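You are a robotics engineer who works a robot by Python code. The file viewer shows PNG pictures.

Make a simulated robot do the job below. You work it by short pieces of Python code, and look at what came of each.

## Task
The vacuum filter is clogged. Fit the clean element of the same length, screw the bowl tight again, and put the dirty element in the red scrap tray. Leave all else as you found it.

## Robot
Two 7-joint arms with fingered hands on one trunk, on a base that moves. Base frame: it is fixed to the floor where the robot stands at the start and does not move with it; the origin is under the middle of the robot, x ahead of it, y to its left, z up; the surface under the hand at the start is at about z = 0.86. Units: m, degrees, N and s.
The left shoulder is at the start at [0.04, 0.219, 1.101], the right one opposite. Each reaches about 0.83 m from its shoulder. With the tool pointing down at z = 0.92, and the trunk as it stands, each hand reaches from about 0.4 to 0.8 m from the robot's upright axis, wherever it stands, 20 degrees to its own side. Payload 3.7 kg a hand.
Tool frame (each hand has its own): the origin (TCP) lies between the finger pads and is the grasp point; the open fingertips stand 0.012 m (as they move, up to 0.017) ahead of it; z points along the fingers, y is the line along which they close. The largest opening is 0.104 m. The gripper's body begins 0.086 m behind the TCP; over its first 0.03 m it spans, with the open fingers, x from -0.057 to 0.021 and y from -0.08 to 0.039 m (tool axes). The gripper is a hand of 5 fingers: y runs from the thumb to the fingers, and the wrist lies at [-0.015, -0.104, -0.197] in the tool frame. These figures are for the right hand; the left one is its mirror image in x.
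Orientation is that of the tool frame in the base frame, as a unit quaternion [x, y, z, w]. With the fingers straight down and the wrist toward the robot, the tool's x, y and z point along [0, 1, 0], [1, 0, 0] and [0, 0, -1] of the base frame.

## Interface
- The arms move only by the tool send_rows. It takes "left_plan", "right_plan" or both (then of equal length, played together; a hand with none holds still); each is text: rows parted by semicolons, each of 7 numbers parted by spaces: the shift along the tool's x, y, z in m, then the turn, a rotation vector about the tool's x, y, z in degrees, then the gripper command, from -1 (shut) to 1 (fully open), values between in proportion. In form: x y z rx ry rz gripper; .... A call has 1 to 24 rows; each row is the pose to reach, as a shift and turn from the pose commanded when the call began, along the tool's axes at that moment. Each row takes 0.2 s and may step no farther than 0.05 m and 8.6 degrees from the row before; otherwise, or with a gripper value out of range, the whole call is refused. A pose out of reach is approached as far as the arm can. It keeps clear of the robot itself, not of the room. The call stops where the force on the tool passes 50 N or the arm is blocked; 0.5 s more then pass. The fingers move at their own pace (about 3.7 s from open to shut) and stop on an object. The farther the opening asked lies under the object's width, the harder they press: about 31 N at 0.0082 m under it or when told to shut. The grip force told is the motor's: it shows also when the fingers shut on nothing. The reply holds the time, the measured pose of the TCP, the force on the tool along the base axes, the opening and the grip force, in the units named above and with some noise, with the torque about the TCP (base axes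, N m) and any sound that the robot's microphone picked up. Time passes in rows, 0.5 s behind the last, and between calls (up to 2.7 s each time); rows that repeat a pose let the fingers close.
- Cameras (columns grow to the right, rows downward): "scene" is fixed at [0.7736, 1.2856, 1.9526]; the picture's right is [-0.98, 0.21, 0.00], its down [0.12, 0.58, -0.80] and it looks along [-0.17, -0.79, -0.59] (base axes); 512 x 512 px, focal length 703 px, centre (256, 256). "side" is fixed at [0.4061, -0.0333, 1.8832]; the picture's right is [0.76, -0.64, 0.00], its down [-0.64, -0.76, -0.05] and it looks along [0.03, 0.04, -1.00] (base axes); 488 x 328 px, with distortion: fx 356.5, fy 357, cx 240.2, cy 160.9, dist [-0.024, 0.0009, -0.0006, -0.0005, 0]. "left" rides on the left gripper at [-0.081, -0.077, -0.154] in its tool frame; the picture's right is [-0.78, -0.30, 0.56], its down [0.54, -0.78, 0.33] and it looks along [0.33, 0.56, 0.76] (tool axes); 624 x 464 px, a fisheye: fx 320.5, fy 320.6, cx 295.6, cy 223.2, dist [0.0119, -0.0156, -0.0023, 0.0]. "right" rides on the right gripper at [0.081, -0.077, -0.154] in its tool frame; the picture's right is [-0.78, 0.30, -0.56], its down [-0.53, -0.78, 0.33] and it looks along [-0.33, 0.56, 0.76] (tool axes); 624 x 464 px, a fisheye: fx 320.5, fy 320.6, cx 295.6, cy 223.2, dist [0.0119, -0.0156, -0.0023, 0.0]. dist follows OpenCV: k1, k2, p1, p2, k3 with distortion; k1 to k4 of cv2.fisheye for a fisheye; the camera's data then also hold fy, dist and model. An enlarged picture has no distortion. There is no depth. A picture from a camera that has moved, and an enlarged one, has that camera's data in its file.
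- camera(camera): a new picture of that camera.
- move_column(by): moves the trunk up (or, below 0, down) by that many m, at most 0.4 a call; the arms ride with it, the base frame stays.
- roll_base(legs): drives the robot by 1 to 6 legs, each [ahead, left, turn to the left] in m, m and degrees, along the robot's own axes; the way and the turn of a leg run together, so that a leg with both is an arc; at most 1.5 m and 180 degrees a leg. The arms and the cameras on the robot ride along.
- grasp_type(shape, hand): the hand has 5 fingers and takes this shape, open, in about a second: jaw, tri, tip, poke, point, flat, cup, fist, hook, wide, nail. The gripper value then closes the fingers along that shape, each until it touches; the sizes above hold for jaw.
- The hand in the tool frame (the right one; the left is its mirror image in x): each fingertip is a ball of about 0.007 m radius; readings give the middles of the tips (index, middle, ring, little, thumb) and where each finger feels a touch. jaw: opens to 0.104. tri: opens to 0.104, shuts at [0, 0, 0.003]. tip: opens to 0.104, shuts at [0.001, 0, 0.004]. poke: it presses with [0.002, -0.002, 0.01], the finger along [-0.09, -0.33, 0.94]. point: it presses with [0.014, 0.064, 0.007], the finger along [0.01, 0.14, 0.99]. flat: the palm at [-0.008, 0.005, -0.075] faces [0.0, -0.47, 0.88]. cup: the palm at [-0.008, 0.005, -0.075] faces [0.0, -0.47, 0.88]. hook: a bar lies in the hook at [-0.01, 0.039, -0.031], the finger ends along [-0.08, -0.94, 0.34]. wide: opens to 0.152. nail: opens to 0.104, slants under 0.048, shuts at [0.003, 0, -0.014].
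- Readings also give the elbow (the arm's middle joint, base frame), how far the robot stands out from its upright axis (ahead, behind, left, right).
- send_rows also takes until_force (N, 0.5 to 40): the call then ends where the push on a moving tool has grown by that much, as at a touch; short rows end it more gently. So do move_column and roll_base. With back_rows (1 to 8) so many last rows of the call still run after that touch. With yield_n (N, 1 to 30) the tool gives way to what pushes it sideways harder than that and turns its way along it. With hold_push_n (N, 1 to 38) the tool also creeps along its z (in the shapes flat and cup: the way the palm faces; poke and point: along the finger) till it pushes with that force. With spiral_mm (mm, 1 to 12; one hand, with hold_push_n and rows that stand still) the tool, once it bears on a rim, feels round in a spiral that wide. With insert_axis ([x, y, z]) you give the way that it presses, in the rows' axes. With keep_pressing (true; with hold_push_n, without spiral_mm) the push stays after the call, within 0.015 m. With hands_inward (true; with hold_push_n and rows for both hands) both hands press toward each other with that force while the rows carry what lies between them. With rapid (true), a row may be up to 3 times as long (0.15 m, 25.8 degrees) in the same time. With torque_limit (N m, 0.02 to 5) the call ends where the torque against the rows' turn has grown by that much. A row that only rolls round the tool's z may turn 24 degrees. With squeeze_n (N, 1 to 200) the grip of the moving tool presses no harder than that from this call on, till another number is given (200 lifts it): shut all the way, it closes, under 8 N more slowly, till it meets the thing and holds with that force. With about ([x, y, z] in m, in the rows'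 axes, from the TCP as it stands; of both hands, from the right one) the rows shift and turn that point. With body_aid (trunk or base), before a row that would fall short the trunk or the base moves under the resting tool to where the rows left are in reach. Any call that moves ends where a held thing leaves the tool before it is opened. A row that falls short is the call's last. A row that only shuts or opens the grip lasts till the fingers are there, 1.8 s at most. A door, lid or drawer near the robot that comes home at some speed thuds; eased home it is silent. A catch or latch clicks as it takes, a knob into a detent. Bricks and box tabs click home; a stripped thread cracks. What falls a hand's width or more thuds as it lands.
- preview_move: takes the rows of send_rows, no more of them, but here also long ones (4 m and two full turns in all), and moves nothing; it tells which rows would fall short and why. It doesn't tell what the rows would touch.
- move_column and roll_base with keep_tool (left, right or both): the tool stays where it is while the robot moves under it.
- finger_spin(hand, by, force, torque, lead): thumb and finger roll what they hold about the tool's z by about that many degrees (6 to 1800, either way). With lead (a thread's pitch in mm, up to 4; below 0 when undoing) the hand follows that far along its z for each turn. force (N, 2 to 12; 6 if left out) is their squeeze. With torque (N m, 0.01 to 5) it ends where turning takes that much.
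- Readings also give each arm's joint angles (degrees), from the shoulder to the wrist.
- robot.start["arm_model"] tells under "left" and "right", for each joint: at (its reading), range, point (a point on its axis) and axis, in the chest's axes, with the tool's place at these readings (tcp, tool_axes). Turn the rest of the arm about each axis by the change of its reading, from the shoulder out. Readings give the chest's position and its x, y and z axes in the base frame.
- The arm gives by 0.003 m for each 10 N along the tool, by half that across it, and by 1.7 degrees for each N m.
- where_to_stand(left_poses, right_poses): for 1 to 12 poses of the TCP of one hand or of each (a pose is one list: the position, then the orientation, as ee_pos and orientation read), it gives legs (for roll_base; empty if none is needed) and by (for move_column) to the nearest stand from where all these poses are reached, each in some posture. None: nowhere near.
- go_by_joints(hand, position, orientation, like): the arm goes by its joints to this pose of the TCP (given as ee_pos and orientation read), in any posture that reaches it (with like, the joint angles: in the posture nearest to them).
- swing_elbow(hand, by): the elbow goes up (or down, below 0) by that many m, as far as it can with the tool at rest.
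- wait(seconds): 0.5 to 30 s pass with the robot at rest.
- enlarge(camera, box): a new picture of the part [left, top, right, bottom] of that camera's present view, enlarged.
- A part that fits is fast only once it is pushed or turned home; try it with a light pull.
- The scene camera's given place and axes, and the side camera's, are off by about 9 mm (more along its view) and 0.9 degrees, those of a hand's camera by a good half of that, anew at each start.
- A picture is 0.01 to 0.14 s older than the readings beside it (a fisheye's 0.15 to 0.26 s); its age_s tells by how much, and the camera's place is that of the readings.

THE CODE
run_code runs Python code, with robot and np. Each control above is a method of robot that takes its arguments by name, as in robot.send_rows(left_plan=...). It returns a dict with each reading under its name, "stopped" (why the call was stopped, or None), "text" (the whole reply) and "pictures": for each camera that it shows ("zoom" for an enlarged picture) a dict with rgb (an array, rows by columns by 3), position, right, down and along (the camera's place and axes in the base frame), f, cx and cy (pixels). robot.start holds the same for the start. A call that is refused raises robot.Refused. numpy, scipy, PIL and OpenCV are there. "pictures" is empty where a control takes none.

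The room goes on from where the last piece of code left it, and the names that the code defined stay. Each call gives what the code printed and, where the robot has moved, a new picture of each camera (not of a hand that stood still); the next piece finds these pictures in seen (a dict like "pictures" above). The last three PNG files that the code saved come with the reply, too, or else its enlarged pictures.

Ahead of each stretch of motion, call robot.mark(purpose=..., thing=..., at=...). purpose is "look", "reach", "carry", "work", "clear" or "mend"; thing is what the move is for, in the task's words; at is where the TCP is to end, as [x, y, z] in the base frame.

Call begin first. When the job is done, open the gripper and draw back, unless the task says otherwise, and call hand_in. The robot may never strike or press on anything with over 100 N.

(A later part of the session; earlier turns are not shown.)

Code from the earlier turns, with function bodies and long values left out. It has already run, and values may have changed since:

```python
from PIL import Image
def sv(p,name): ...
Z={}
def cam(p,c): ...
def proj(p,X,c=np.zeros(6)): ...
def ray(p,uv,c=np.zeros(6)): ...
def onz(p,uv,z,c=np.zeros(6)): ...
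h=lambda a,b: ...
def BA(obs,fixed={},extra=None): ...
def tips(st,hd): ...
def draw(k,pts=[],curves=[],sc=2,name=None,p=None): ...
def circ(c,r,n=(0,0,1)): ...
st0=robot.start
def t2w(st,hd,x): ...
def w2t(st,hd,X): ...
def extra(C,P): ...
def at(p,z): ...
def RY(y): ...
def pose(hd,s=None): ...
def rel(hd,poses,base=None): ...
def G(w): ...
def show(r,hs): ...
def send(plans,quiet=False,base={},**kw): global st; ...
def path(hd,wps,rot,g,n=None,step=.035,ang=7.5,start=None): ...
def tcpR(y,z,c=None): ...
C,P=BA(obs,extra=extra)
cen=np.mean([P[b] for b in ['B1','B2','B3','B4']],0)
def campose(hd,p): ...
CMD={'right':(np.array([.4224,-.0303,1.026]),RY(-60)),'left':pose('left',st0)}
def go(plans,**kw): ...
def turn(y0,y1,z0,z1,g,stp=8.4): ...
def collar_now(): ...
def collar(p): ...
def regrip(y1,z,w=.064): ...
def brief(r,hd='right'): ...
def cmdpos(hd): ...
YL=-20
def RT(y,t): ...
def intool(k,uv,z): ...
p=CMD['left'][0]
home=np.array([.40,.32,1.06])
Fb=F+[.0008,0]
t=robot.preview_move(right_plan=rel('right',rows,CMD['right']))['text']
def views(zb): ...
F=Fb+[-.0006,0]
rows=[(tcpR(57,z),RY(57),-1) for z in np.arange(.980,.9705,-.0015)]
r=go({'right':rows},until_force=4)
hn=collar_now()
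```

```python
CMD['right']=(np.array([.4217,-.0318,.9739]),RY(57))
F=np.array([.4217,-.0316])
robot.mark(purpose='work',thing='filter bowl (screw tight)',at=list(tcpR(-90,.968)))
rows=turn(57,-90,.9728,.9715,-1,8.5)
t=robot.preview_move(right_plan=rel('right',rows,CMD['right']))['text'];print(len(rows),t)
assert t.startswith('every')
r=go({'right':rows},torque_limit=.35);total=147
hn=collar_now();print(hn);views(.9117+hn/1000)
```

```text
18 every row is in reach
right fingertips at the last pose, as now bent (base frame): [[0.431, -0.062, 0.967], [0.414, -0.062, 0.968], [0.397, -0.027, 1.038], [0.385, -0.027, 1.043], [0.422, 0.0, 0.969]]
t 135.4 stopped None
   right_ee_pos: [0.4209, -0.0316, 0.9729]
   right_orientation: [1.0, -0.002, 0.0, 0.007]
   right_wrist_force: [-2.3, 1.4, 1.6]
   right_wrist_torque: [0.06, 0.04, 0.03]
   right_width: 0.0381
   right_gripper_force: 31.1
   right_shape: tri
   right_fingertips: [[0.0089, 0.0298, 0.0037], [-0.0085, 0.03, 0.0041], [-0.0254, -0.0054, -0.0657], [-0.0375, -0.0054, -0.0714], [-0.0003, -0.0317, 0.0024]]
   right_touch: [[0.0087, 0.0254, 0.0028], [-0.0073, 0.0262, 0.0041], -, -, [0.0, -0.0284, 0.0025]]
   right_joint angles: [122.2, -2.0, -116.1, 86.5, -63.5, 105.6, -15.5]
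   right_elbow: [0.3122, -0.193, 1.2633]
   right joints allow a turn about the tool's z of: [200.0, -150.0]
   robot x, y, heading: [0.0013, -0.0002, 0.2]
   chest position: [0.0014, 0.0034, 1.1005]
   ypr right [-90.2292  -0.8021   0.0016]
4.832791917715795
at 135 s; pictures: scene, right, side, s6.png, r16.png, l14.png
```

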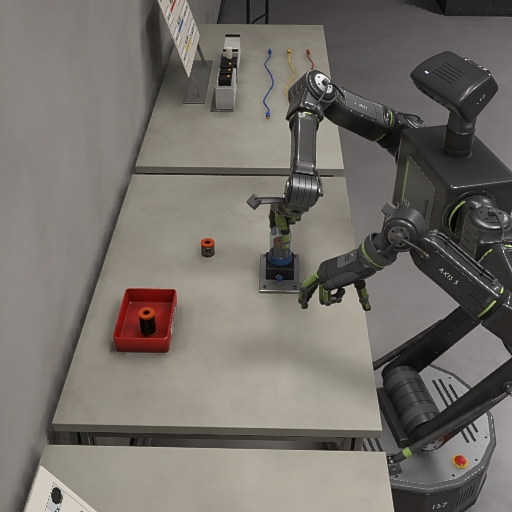

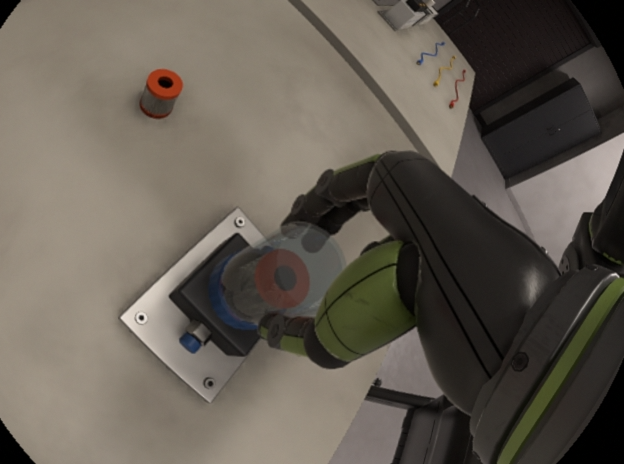

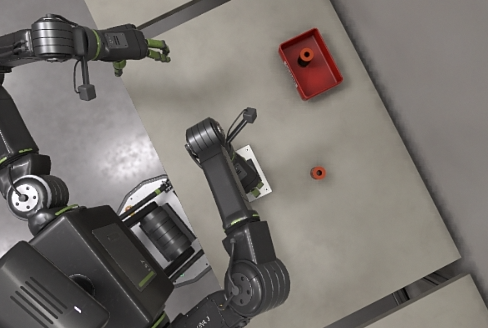

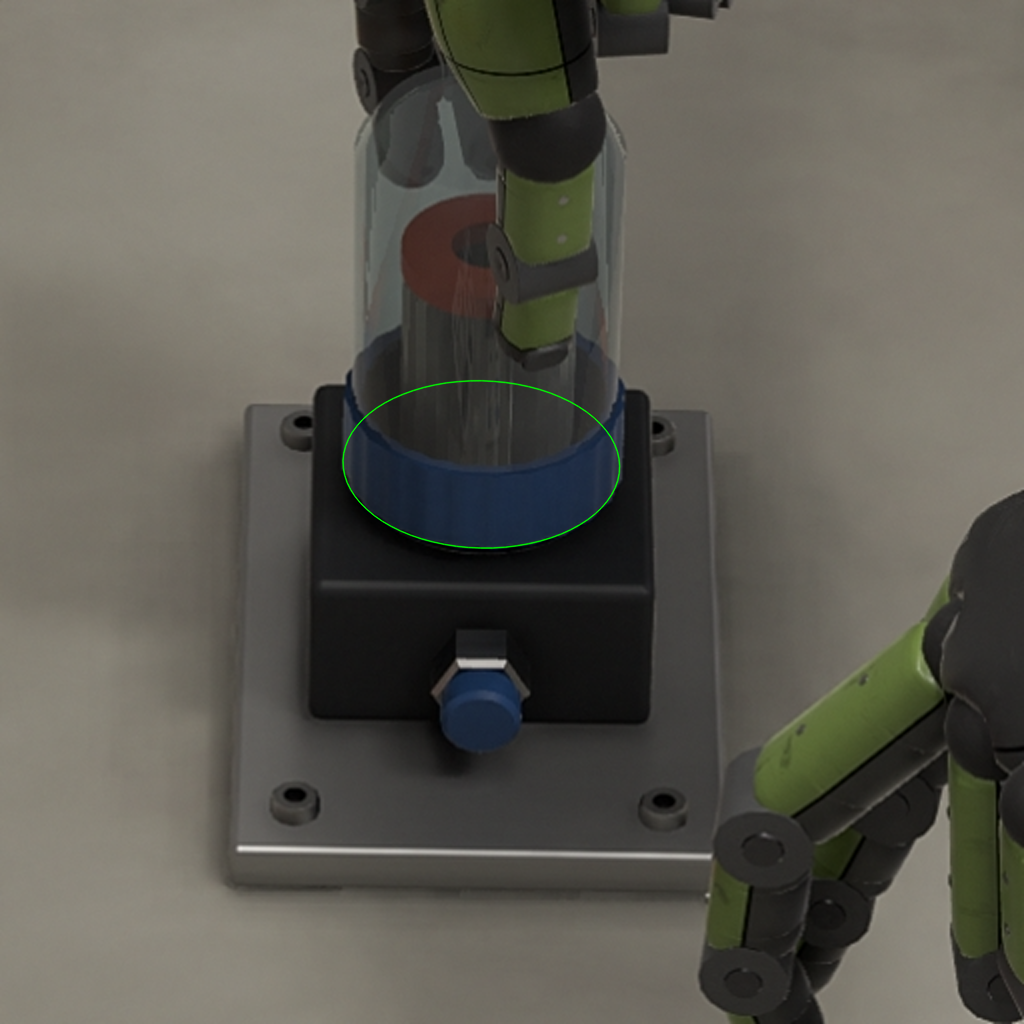

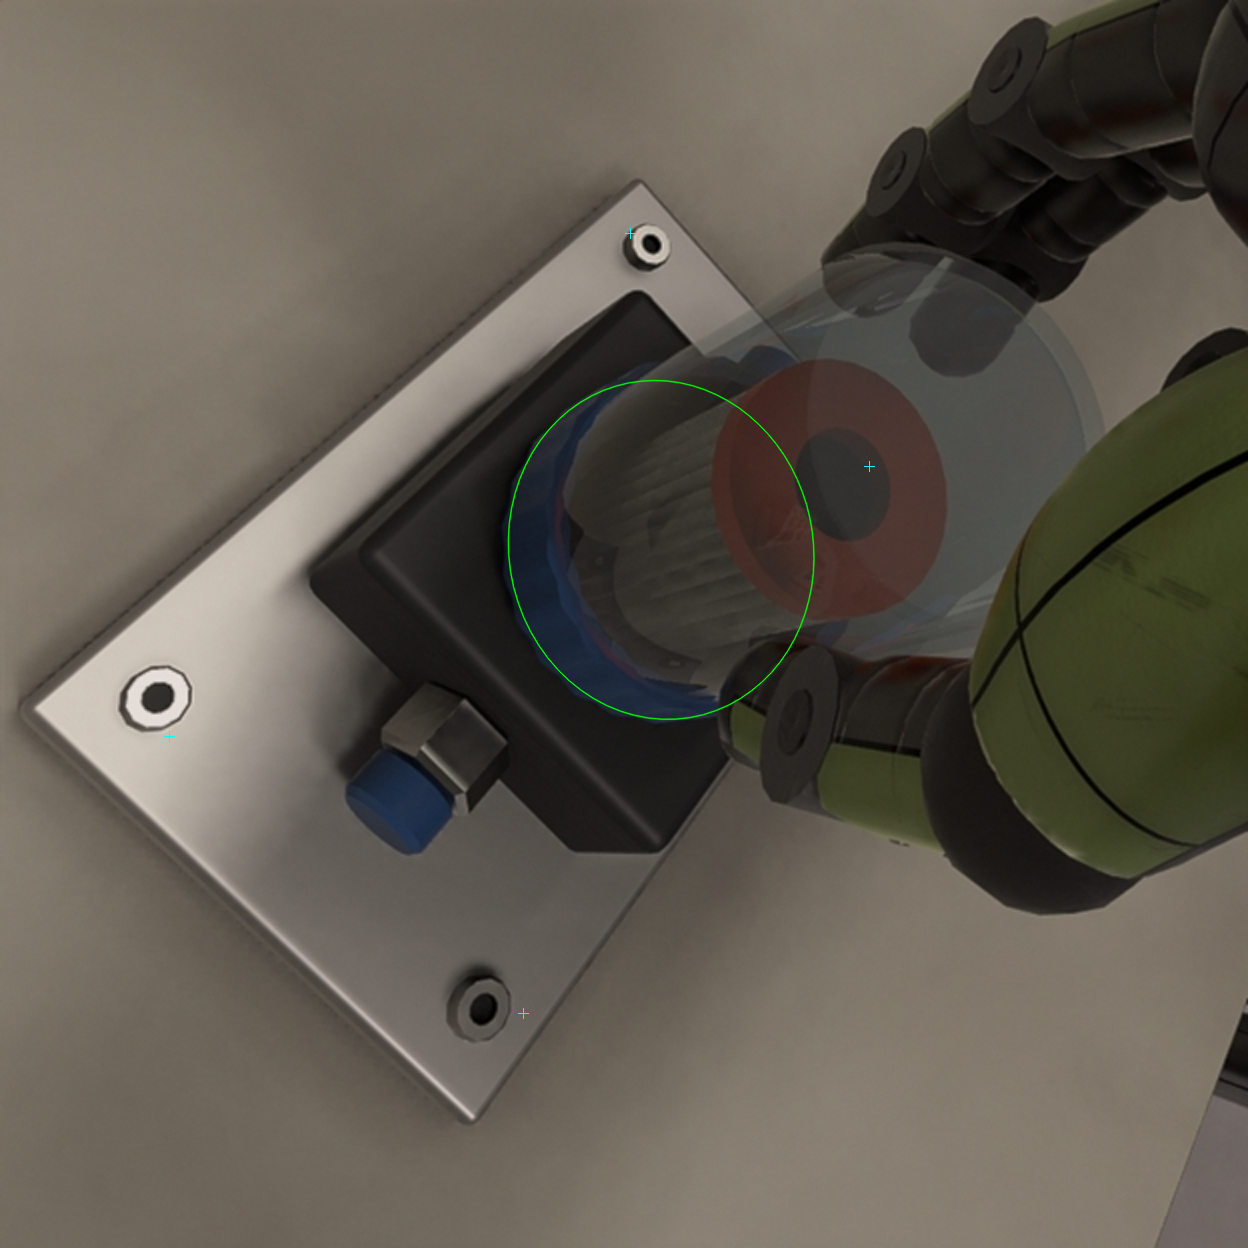

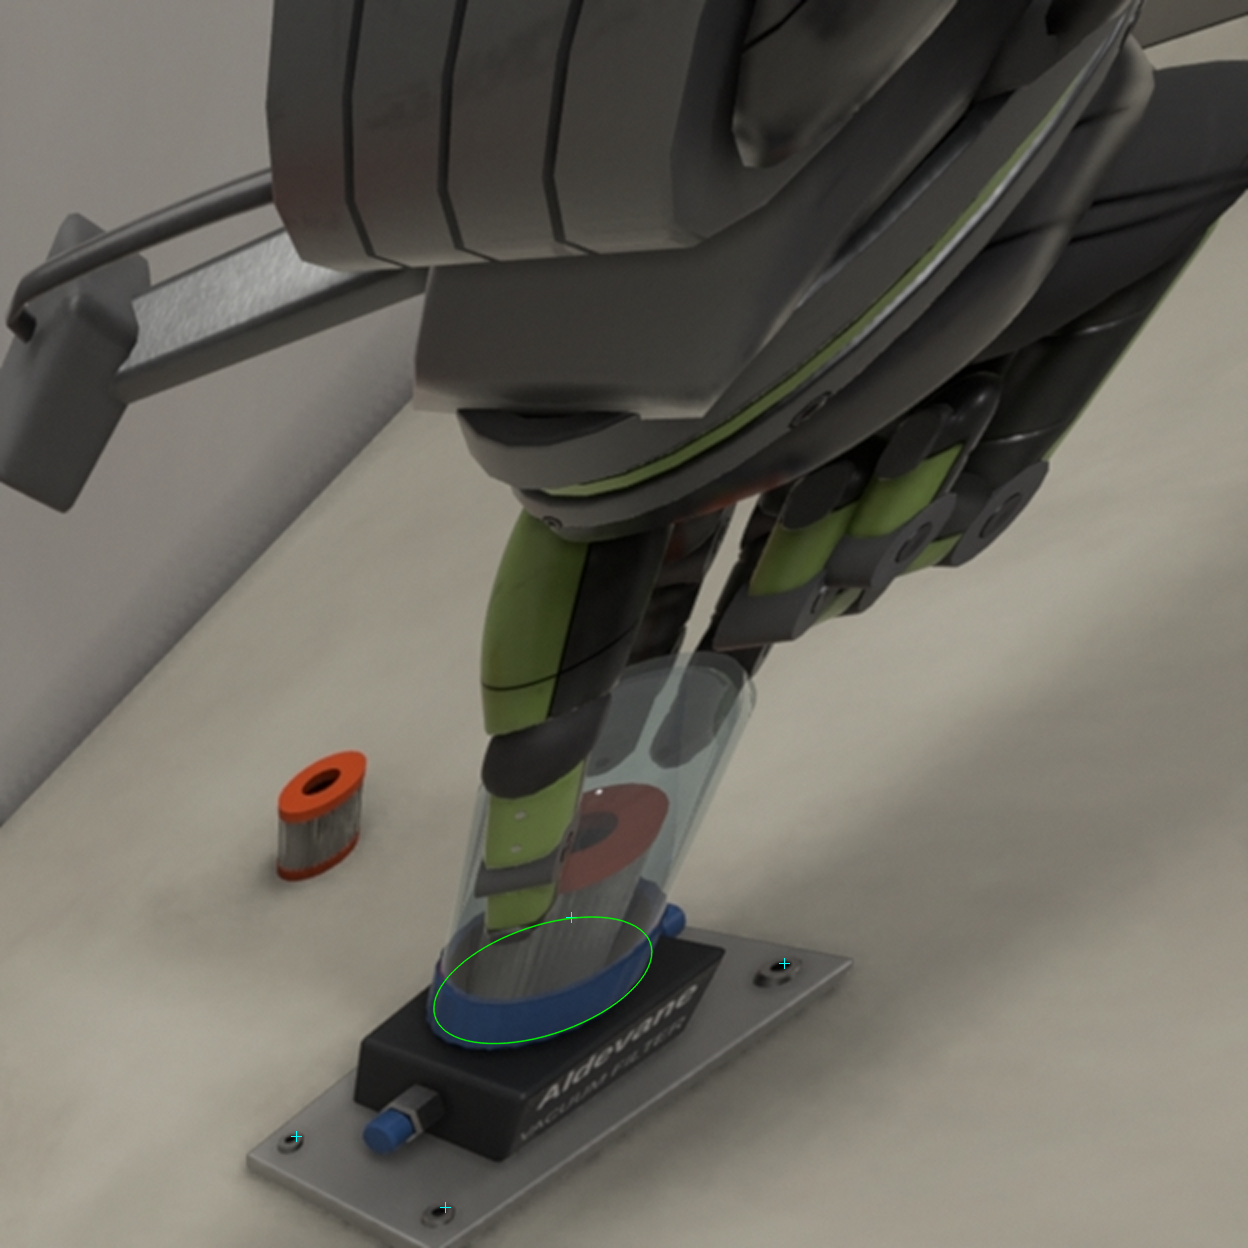

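```python
hprev=hn
for k in range(5):
    z=.9685+hprev/1000
    r=regrip(58,z);brief(r)
    if r['stopped']: break
    rows=turn(58,-100,z,z-.0015,-1,8.5)
    r=go({'right':rows},quiet=True,torque_limit=.3);brief(r);total+=158
    hn=collar_now();print('total',total,'rise',hn)
    bad=hprev-hn<.4;hprev=hn
    if bad or r['stopped']: break
show(r,['right']);views(.9117+hn/1000)
```

```text
140.3 None [0.4217, -0.0323, 0.9733] yaw 57.8 F [1.6, -0.3, 0.0] T [-0.04, 0.04, -0.03] 0.0406 31.3 []
144.5 None [0.4211, -0.0308, 0.9717] yaw -99.9 F [-5.2, -0.3, 0.0] T [0.11, 0.05, 0.07] 0.0391 31.0 []
total 305 rise 4.137691051698811
150.2 None [0.422, -0.0317, 0.9722] yaw 58.0 F [-0.9, -1.1, 0.4] T [-0.08, 0.04, -0.02] 0.0411 30.9 []
154.5 None [0.4216, -0.0312, 0.9719] yaw -100.2 F [-2.5, -0.4, 0.0] T [0.09, 0.01, 0.06] 0.0404 30.4 []
total 463 rise 3.1245163877915427
159.4 None [0.4216, -0.0316, 0.9725] yaw 57.7 F [-0.8, -1.0, -0.2] T [-0.06, 0.03, 0.01] 0.0408 30.9 []
163.7 None [0.4204, -0.0315, 0.9707] yaw -100.3 F [-3.6, 2.9, -0.6] T [0.18, -0.03, 0.04] 0.0405 31.2 []
total 621 rise 2.2562868145243886
168.6 None [0.423, -0.031, 0.9718] yaw 57.7 F [0.6, 0.8, 1.0] T [-0.06, 0.07, -0.03] 0.04 30.8 []
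172.8 None [0.4206, -0.032, 0.9707] yaw -100.0 F [-3.6, -0.9, 1.2] T [0.1, -0.01, 0.04] 0.0393 30.5 []
total 779 rise 1.5131675215649398
178.5 None [0.4238, -0.0316, 0.9713] yaw 57.6 F [0.4, -1.6, 0.4] T [-0.05, 0.01, -0.03] 0.0417 31.0 []
182.9 None [0.4186, -0.0322, 0.9704] yaw -100.1 F [-7.3, -0.1, 1.2] T [0.17, 0.03, 0.01] 0.0394 30.6 []
total 937 rise 0.5881542989827349
t 182.9 stopped None
   right_ee_pos: [0.4186, -0.0322, 0.9704]
   right_orientation: [0.996, -0.088, 0.004, 0.001]
   right_wrist_force: [-7.3, -0.1, 1.2]
   right_wrist_torque: [0.17, 0.03, 0.01]
   right_width: 0.0394
   right_gripper_force: 30.6
   right_shape: tri
   right_fingertips: [[0.0089, 0.0305, 0.0033], [-0.0092, 0.0295, 0.0039], [-0.0245, -0.004, -0.0646], [-0.0372, -0.0052, -0.0707], [0.0001, -0.0318, 0.0033]]
   right_touch: [[0.0093, 0.0263, 0.0044], [-0.0062, 0.0256, 0.0037], -, -, [-0.0003, -0.0268, 0.0029]]
   right_joint angles: [117.9, -1.2, -113.0, 82.7, -62.6, 109.8, -6.8]
   right_elbow: [0.3253, -0.1928, 1.239]
   right joints allow a turn about the tool's z of: [200.0, -160.0]
   robot x, y, heading: [0.0013, -0.0002, 0.2]
   chest position: [0.0009, 0.0014, 1.1017]
   ypr right [-100.0986   -0.0738    0.4667]
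at 183 s; pictures: scene, right, side, s6.png, r16.png, l14.png
```

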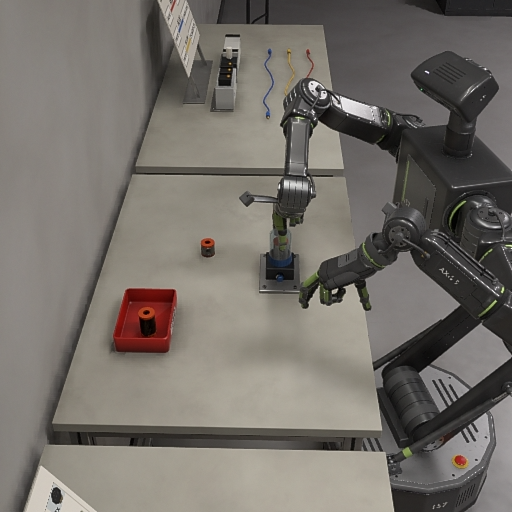

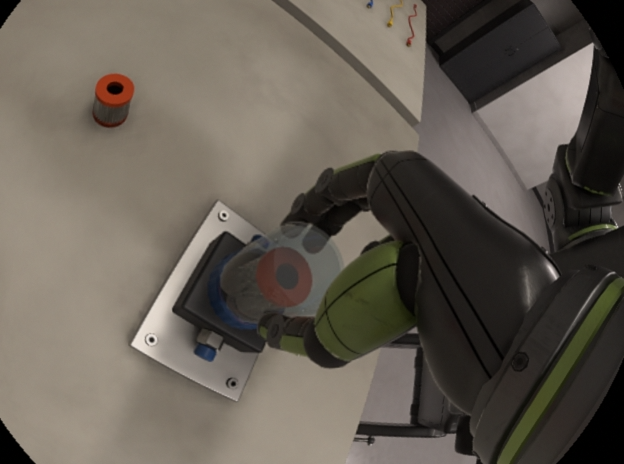

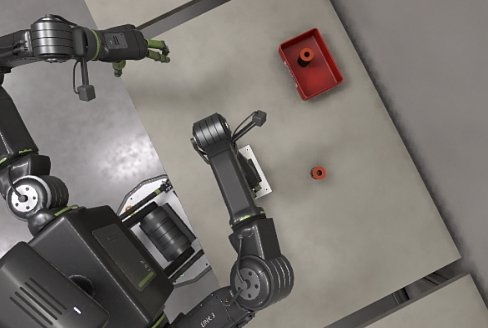

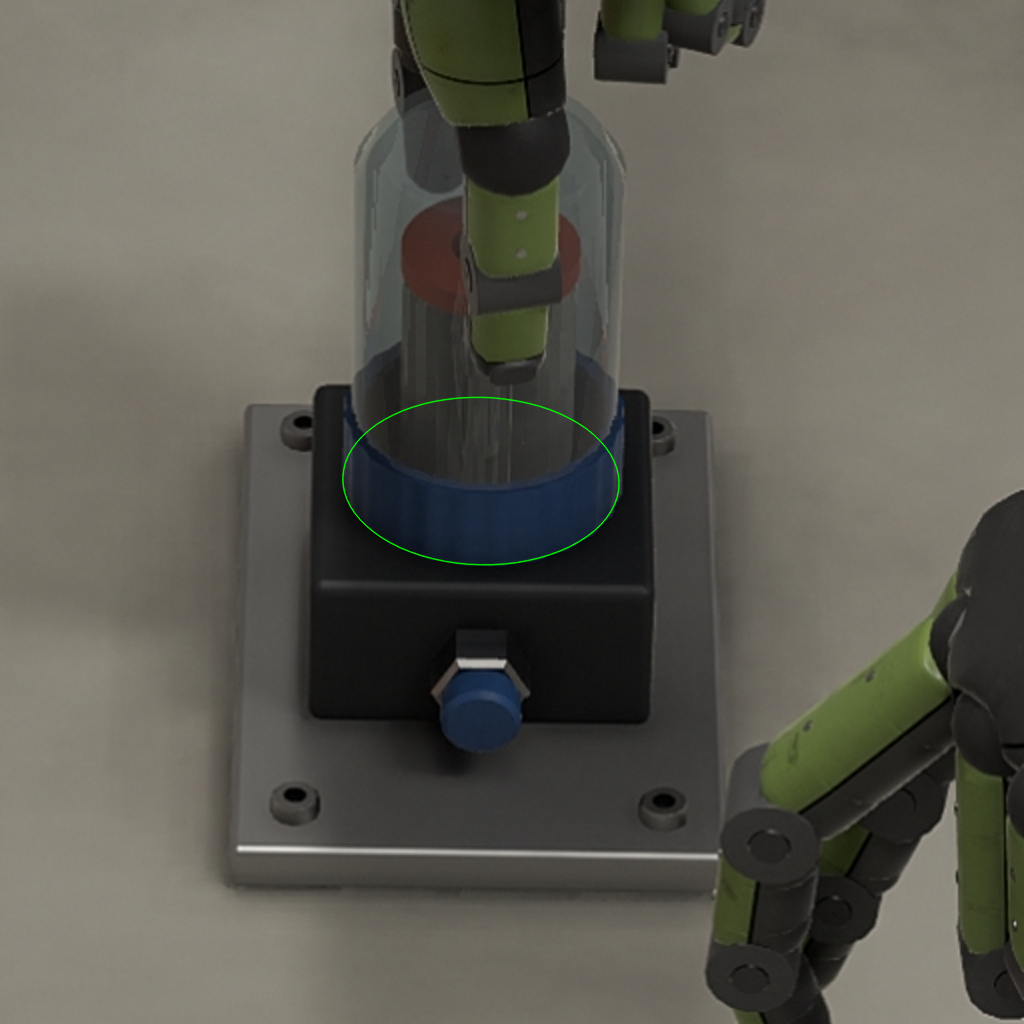

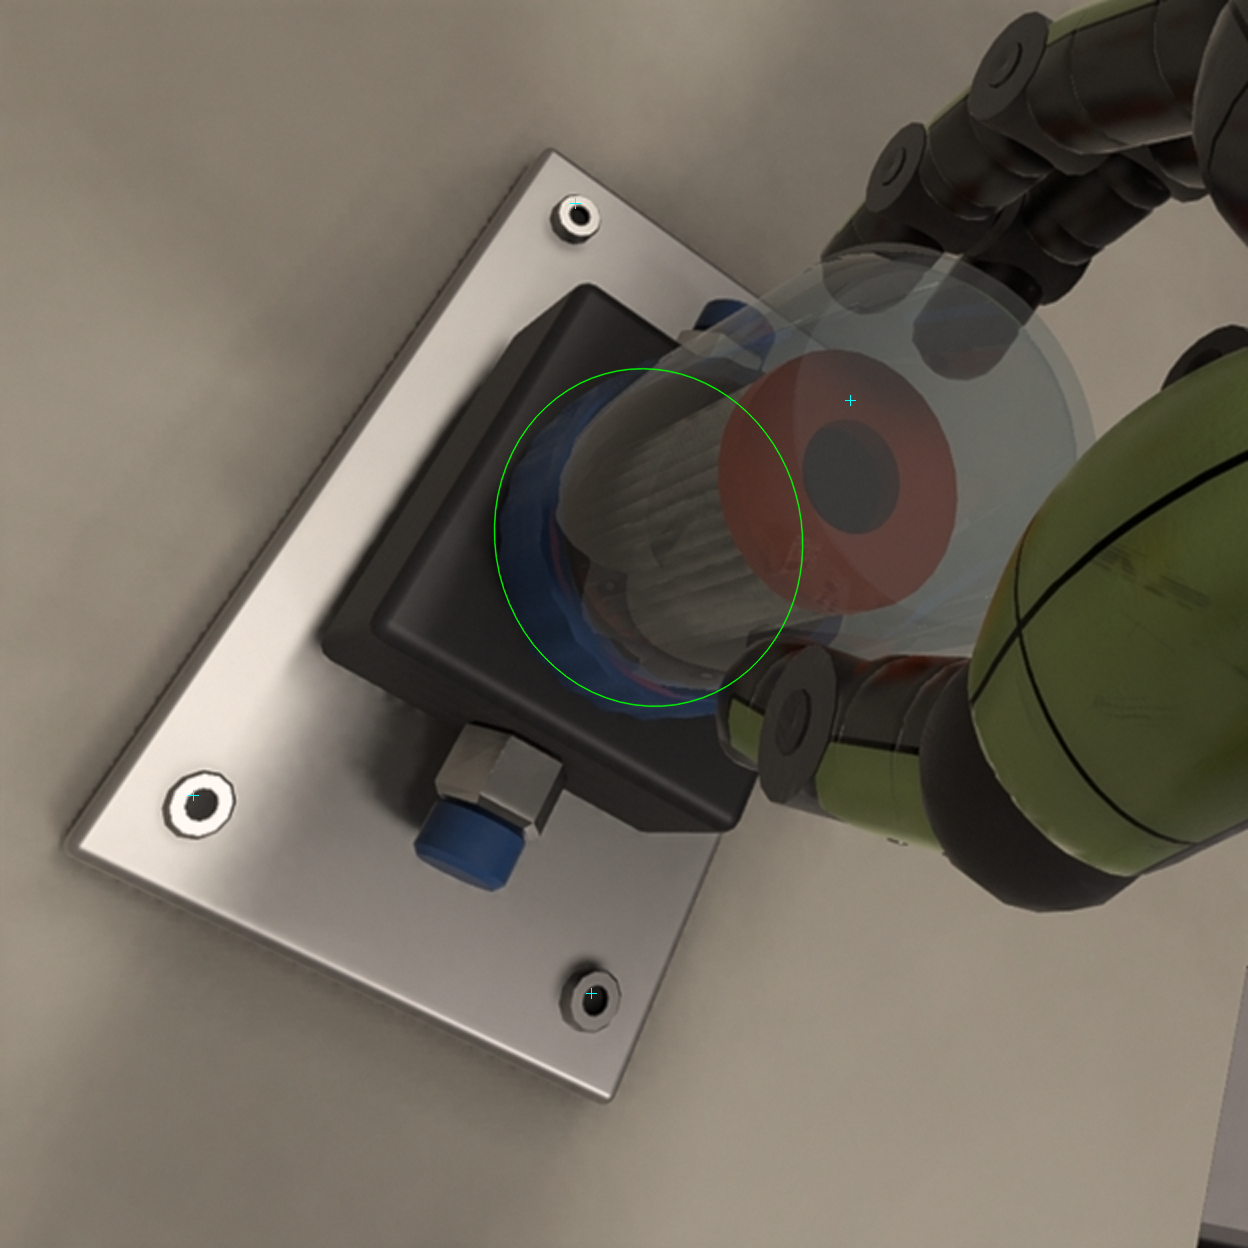

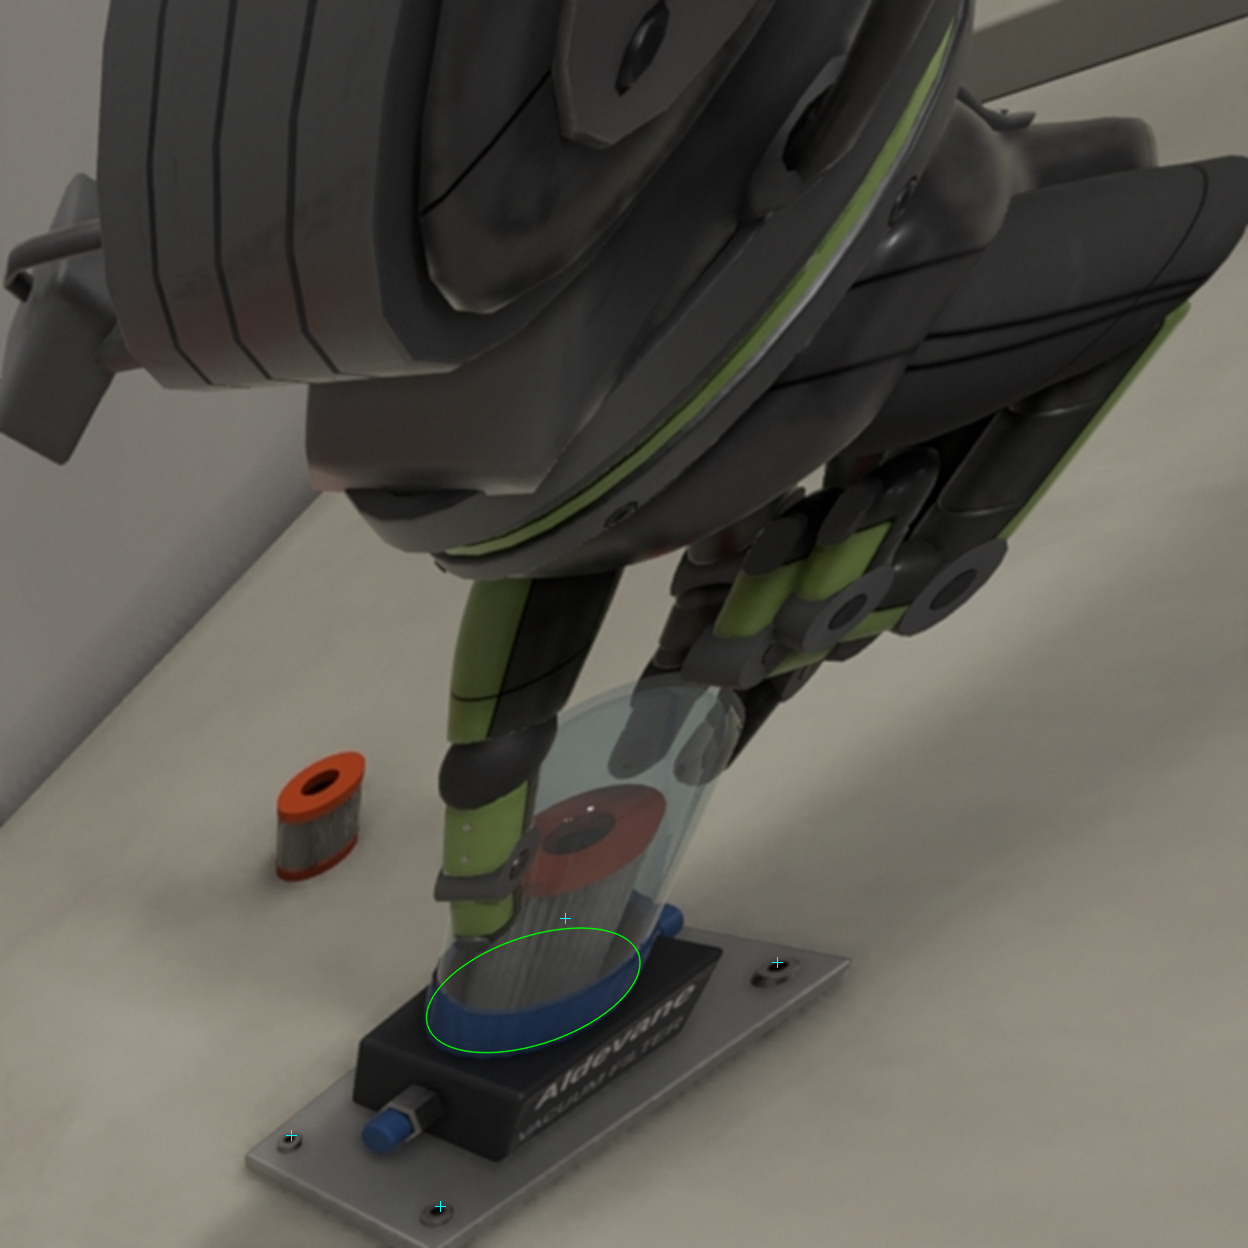

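```python
z=.9688
r=regrip(58,z);brief(r);assert r['stopped'] is None
rows=turn(58,-18,z,z-.0006,-1,8.5)+turn(-18,-85,z-.0006,z-.0011,-1,4.5);print(len(rows))
r=go({'right':rows},torque_limit=.5)
hn=collar_now();print(hn,collar_now());views(.9117+hn/1000)
```

```text
188.6 None [0.4227, -0.0318, 0.97] yaw 57.8 F [-0.5, 0.3, 1.0] T [-0.06, 0.08, 0.03] 0.0418 30.7 []
24
t 193.8 stopped None
   right_ee_pos: [0.4208, -0.0306, 0.9687]
   right_orientation: [0.999, 0.047, -0.001, 0.002]
   right_wrist_force: [-0.9, -0.8, 1.7]
   right_wrist_torque: [0.07, 0.01, 0.34]
   right_width: 0.04
   right_gripper_force: 30.7
   right_shape: tri
   right_fingertips: [[0.0106, 0.0305, 0.0037], [-0.008, 0.0304, 0.0032], [-0.0246, -0.005, -0.0644], [-0.0368, -0.0054, -0.0703], [-0.0031, -0.0319, 0.0027]]
   right_touch: [[0.0075, 0.0256, 0.0037], [-0.0082, 0.0267, 0.0036], -, -, [-0.0024, -0.026, 0.003]]
   right_joint angles: [120.2, -0.1, -113.0, 89.2, -68.6, 106.1, -17.7]
   right_elbow: [0.3198, -0.198, 1.2541]
   right joints allow a turn about the tool's z of: [210.0, -150.0]
   robot x, y, heading: [0.0013, -0.0002, 0.2]
   chest position: [0.0007, 0.0021, 1.0997]
   ypr right [-84.6125  -0.2235  -0.1252]
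-0.03650700679291852 -0.029052042403998612
at 194 s; pictures: scene, right, side, s6.png, r16.png, l14.png
```

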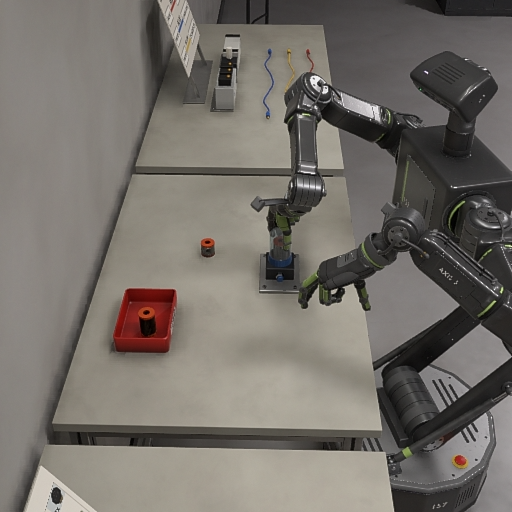

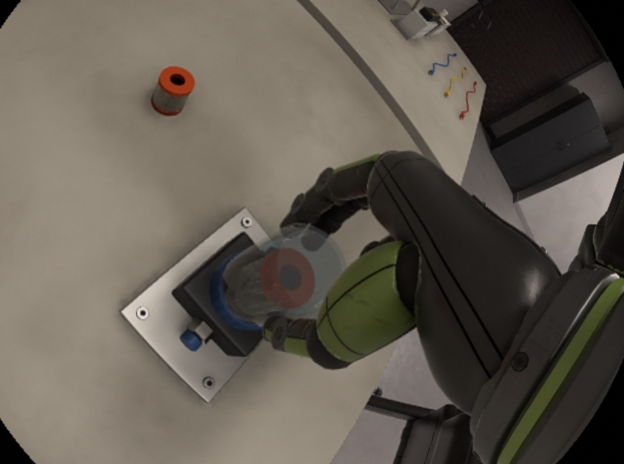

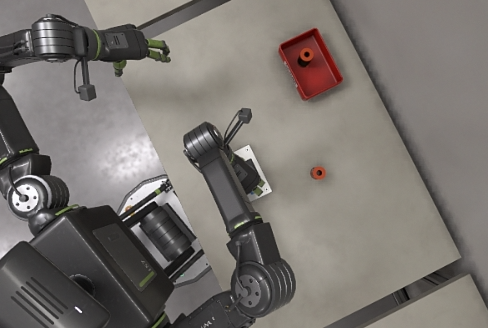

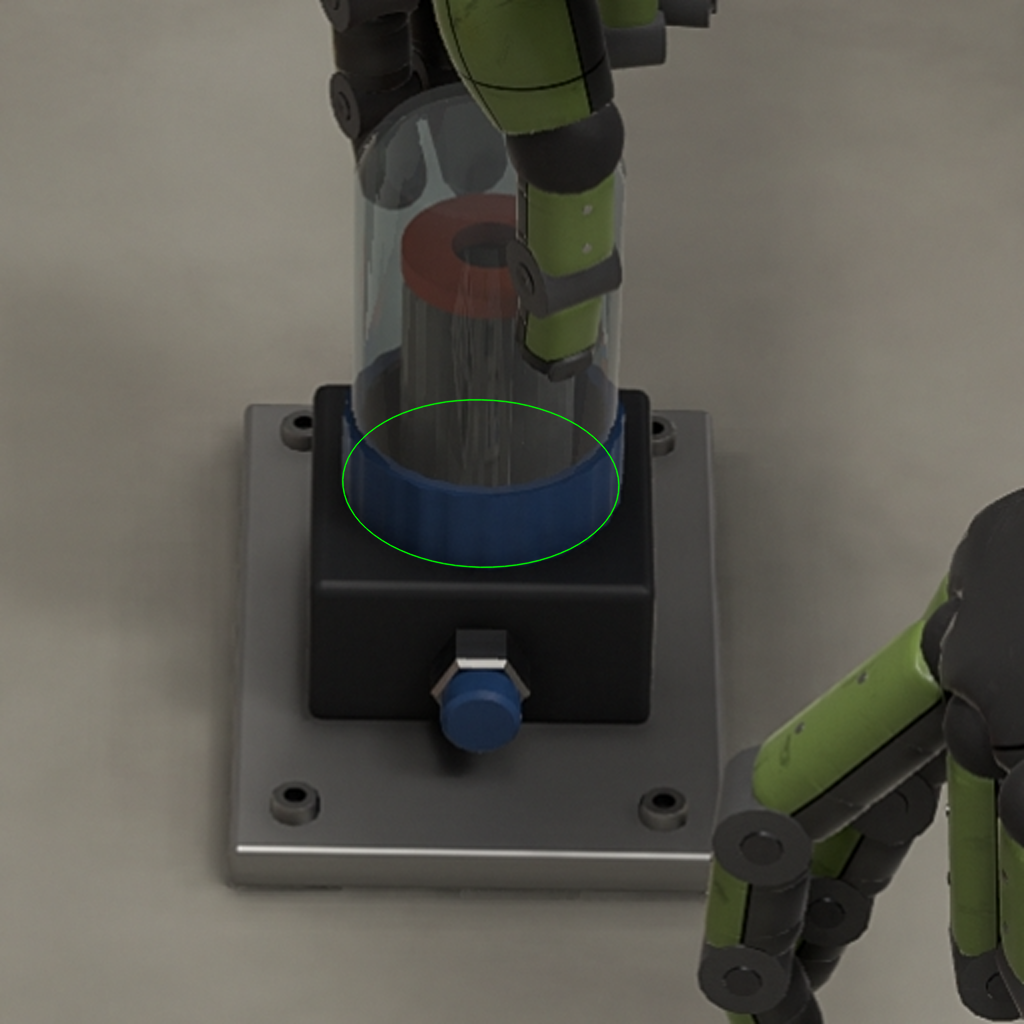

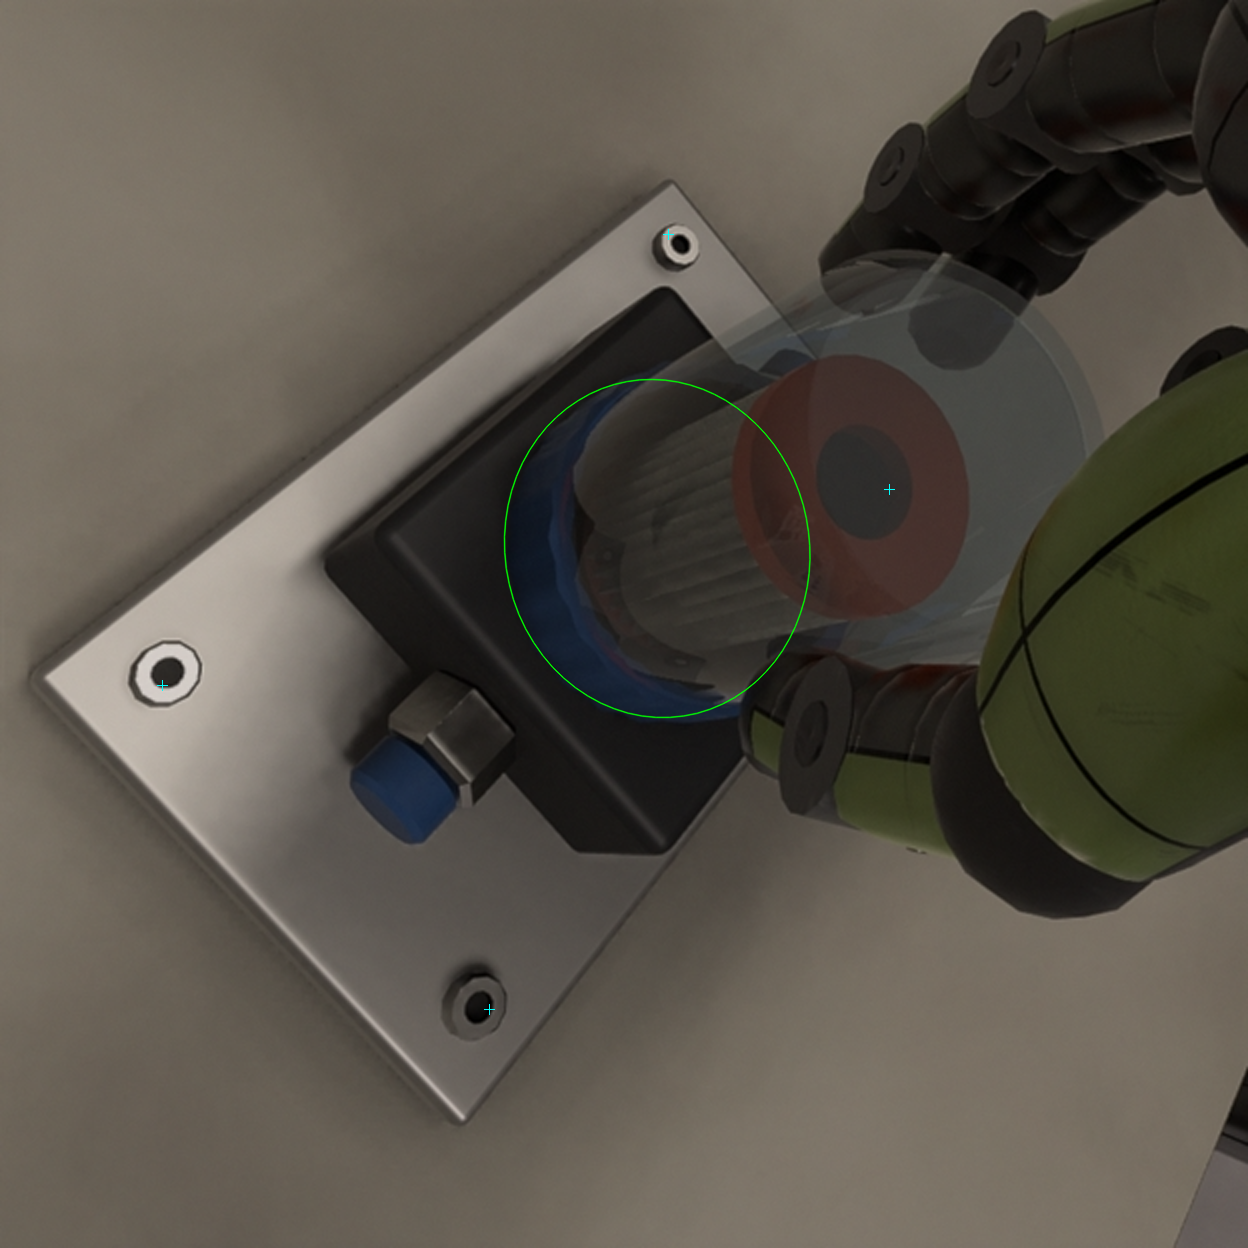

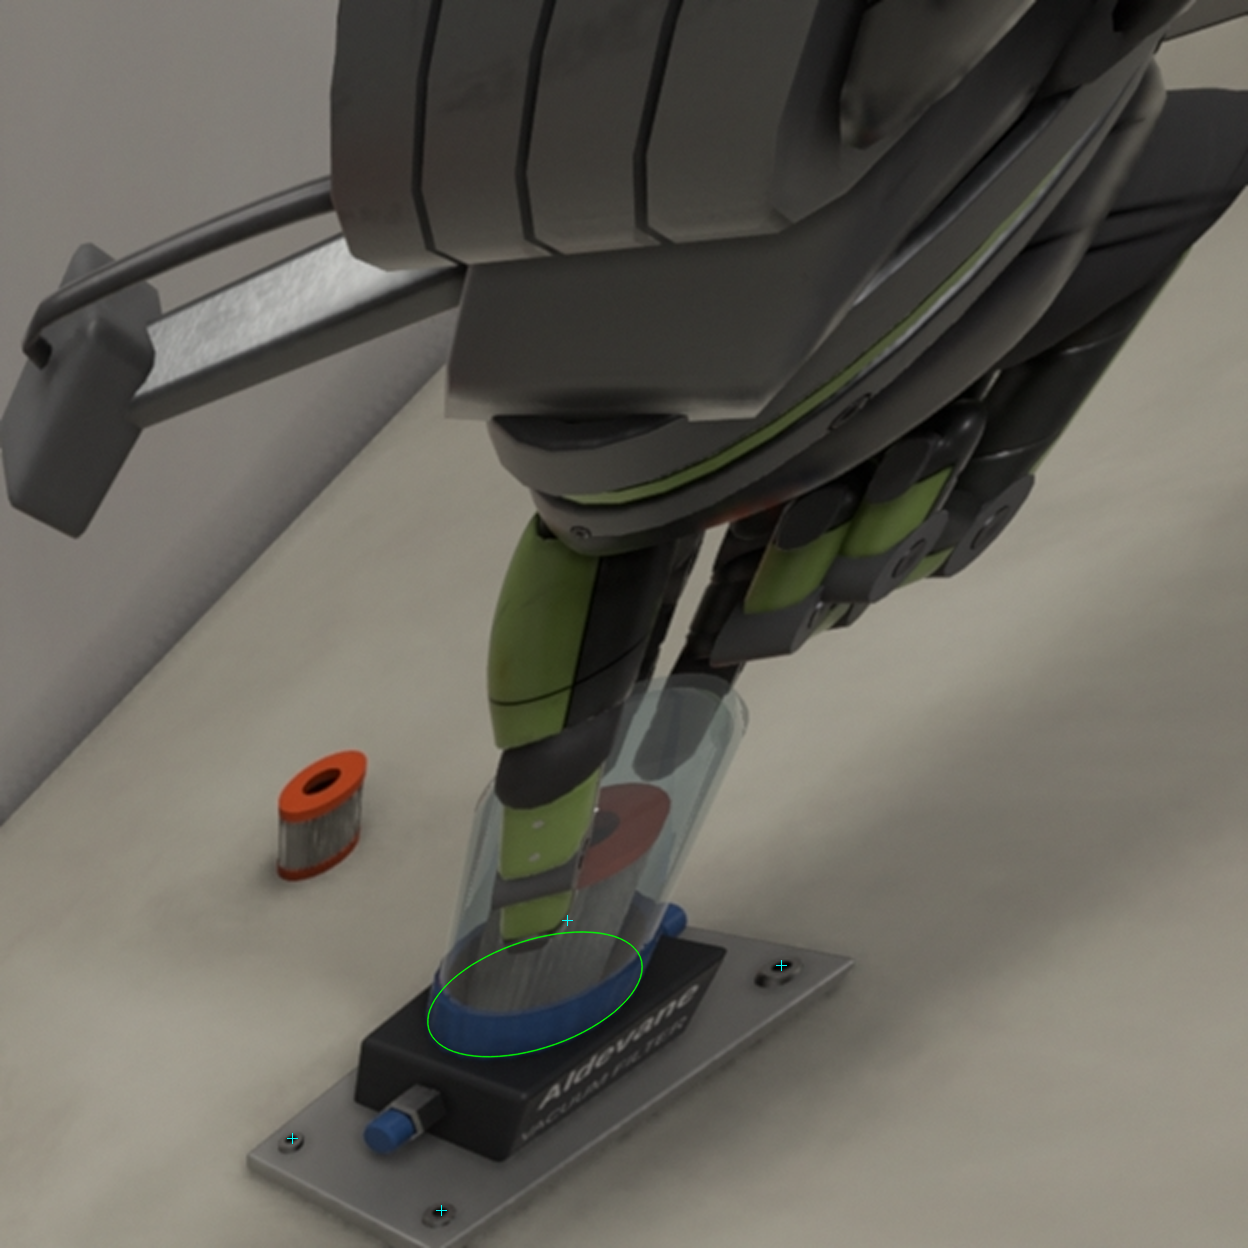

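```python
zc=CMD['right'][0][2]
rows=turn(-85,-103,zc,zc,-1,2.0)
t=robot.preview_move(right_plan=rel('right',rows,CMD['right']))['text'];print(t[:100])
r=go({'right':rows},torque_limit=.3)
hn=collar_now();print(hn,collar_now());views(.9117+hn/1000)
```

```text
every row is in reach
right fingertips at the last pose, as now bent (base frame): [[0.425, -0.064, 
t 195.1 stopped stopped in row 4 (right hand): the torque grew by the amount asked; the commanded pose is now the measured one
   right_ee_pos: [0.4209, -0.0307, 0.9688]
   right_orientation: [1.0, 0.018, 0.001, 0.001]
   right_wrist_force: [-2.2, -1.3, 1.0]
   right_wrist_torque: [0.08, -0.02, 0.63]
   right_width: 0.0393
   right_gripper_force: 30.8
   right_shape: tri
   right_fingertips: [[0.0098, 0.0285, 0.004], [-0.0101, 0.0294, 0.0045], [-0.0246, -0.005, -0.0644], [-0.0368, -0.0054, -0.0703], [-0.0031, -0.0319, 0.0027]]
   right_touch: [[0.0086, 0.0259, 0.0032], [-0.0079, 0.0264, 0.0037], -, -, [-0.0036, -0.0265, 0.0032]]
   right_joint angles: [119.9, -0.5, -113.1, 87.8, -67.2, 106.8, -15.4]
   right_elbow: [0.3213, -0.2011, 1.2532]
   right joints allow a turn about the tool's z of: [210.0, -150.0]
   robot x, y, heading: [0.0013, -0.0002, 0.2]
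   chest position: [0.0007, 0.002, 1.0997]
   stopped in row 4 (right hand): the torque grew by the amount asked; the commanded pose is now the measured one
   ypr right [-87.9377  -0.1166   0.1125]
-0.0047821210675813575 -0.026926208767097393
at 195 s; pictures: scene, right, side, s6.png, r16.png, l14.png
```

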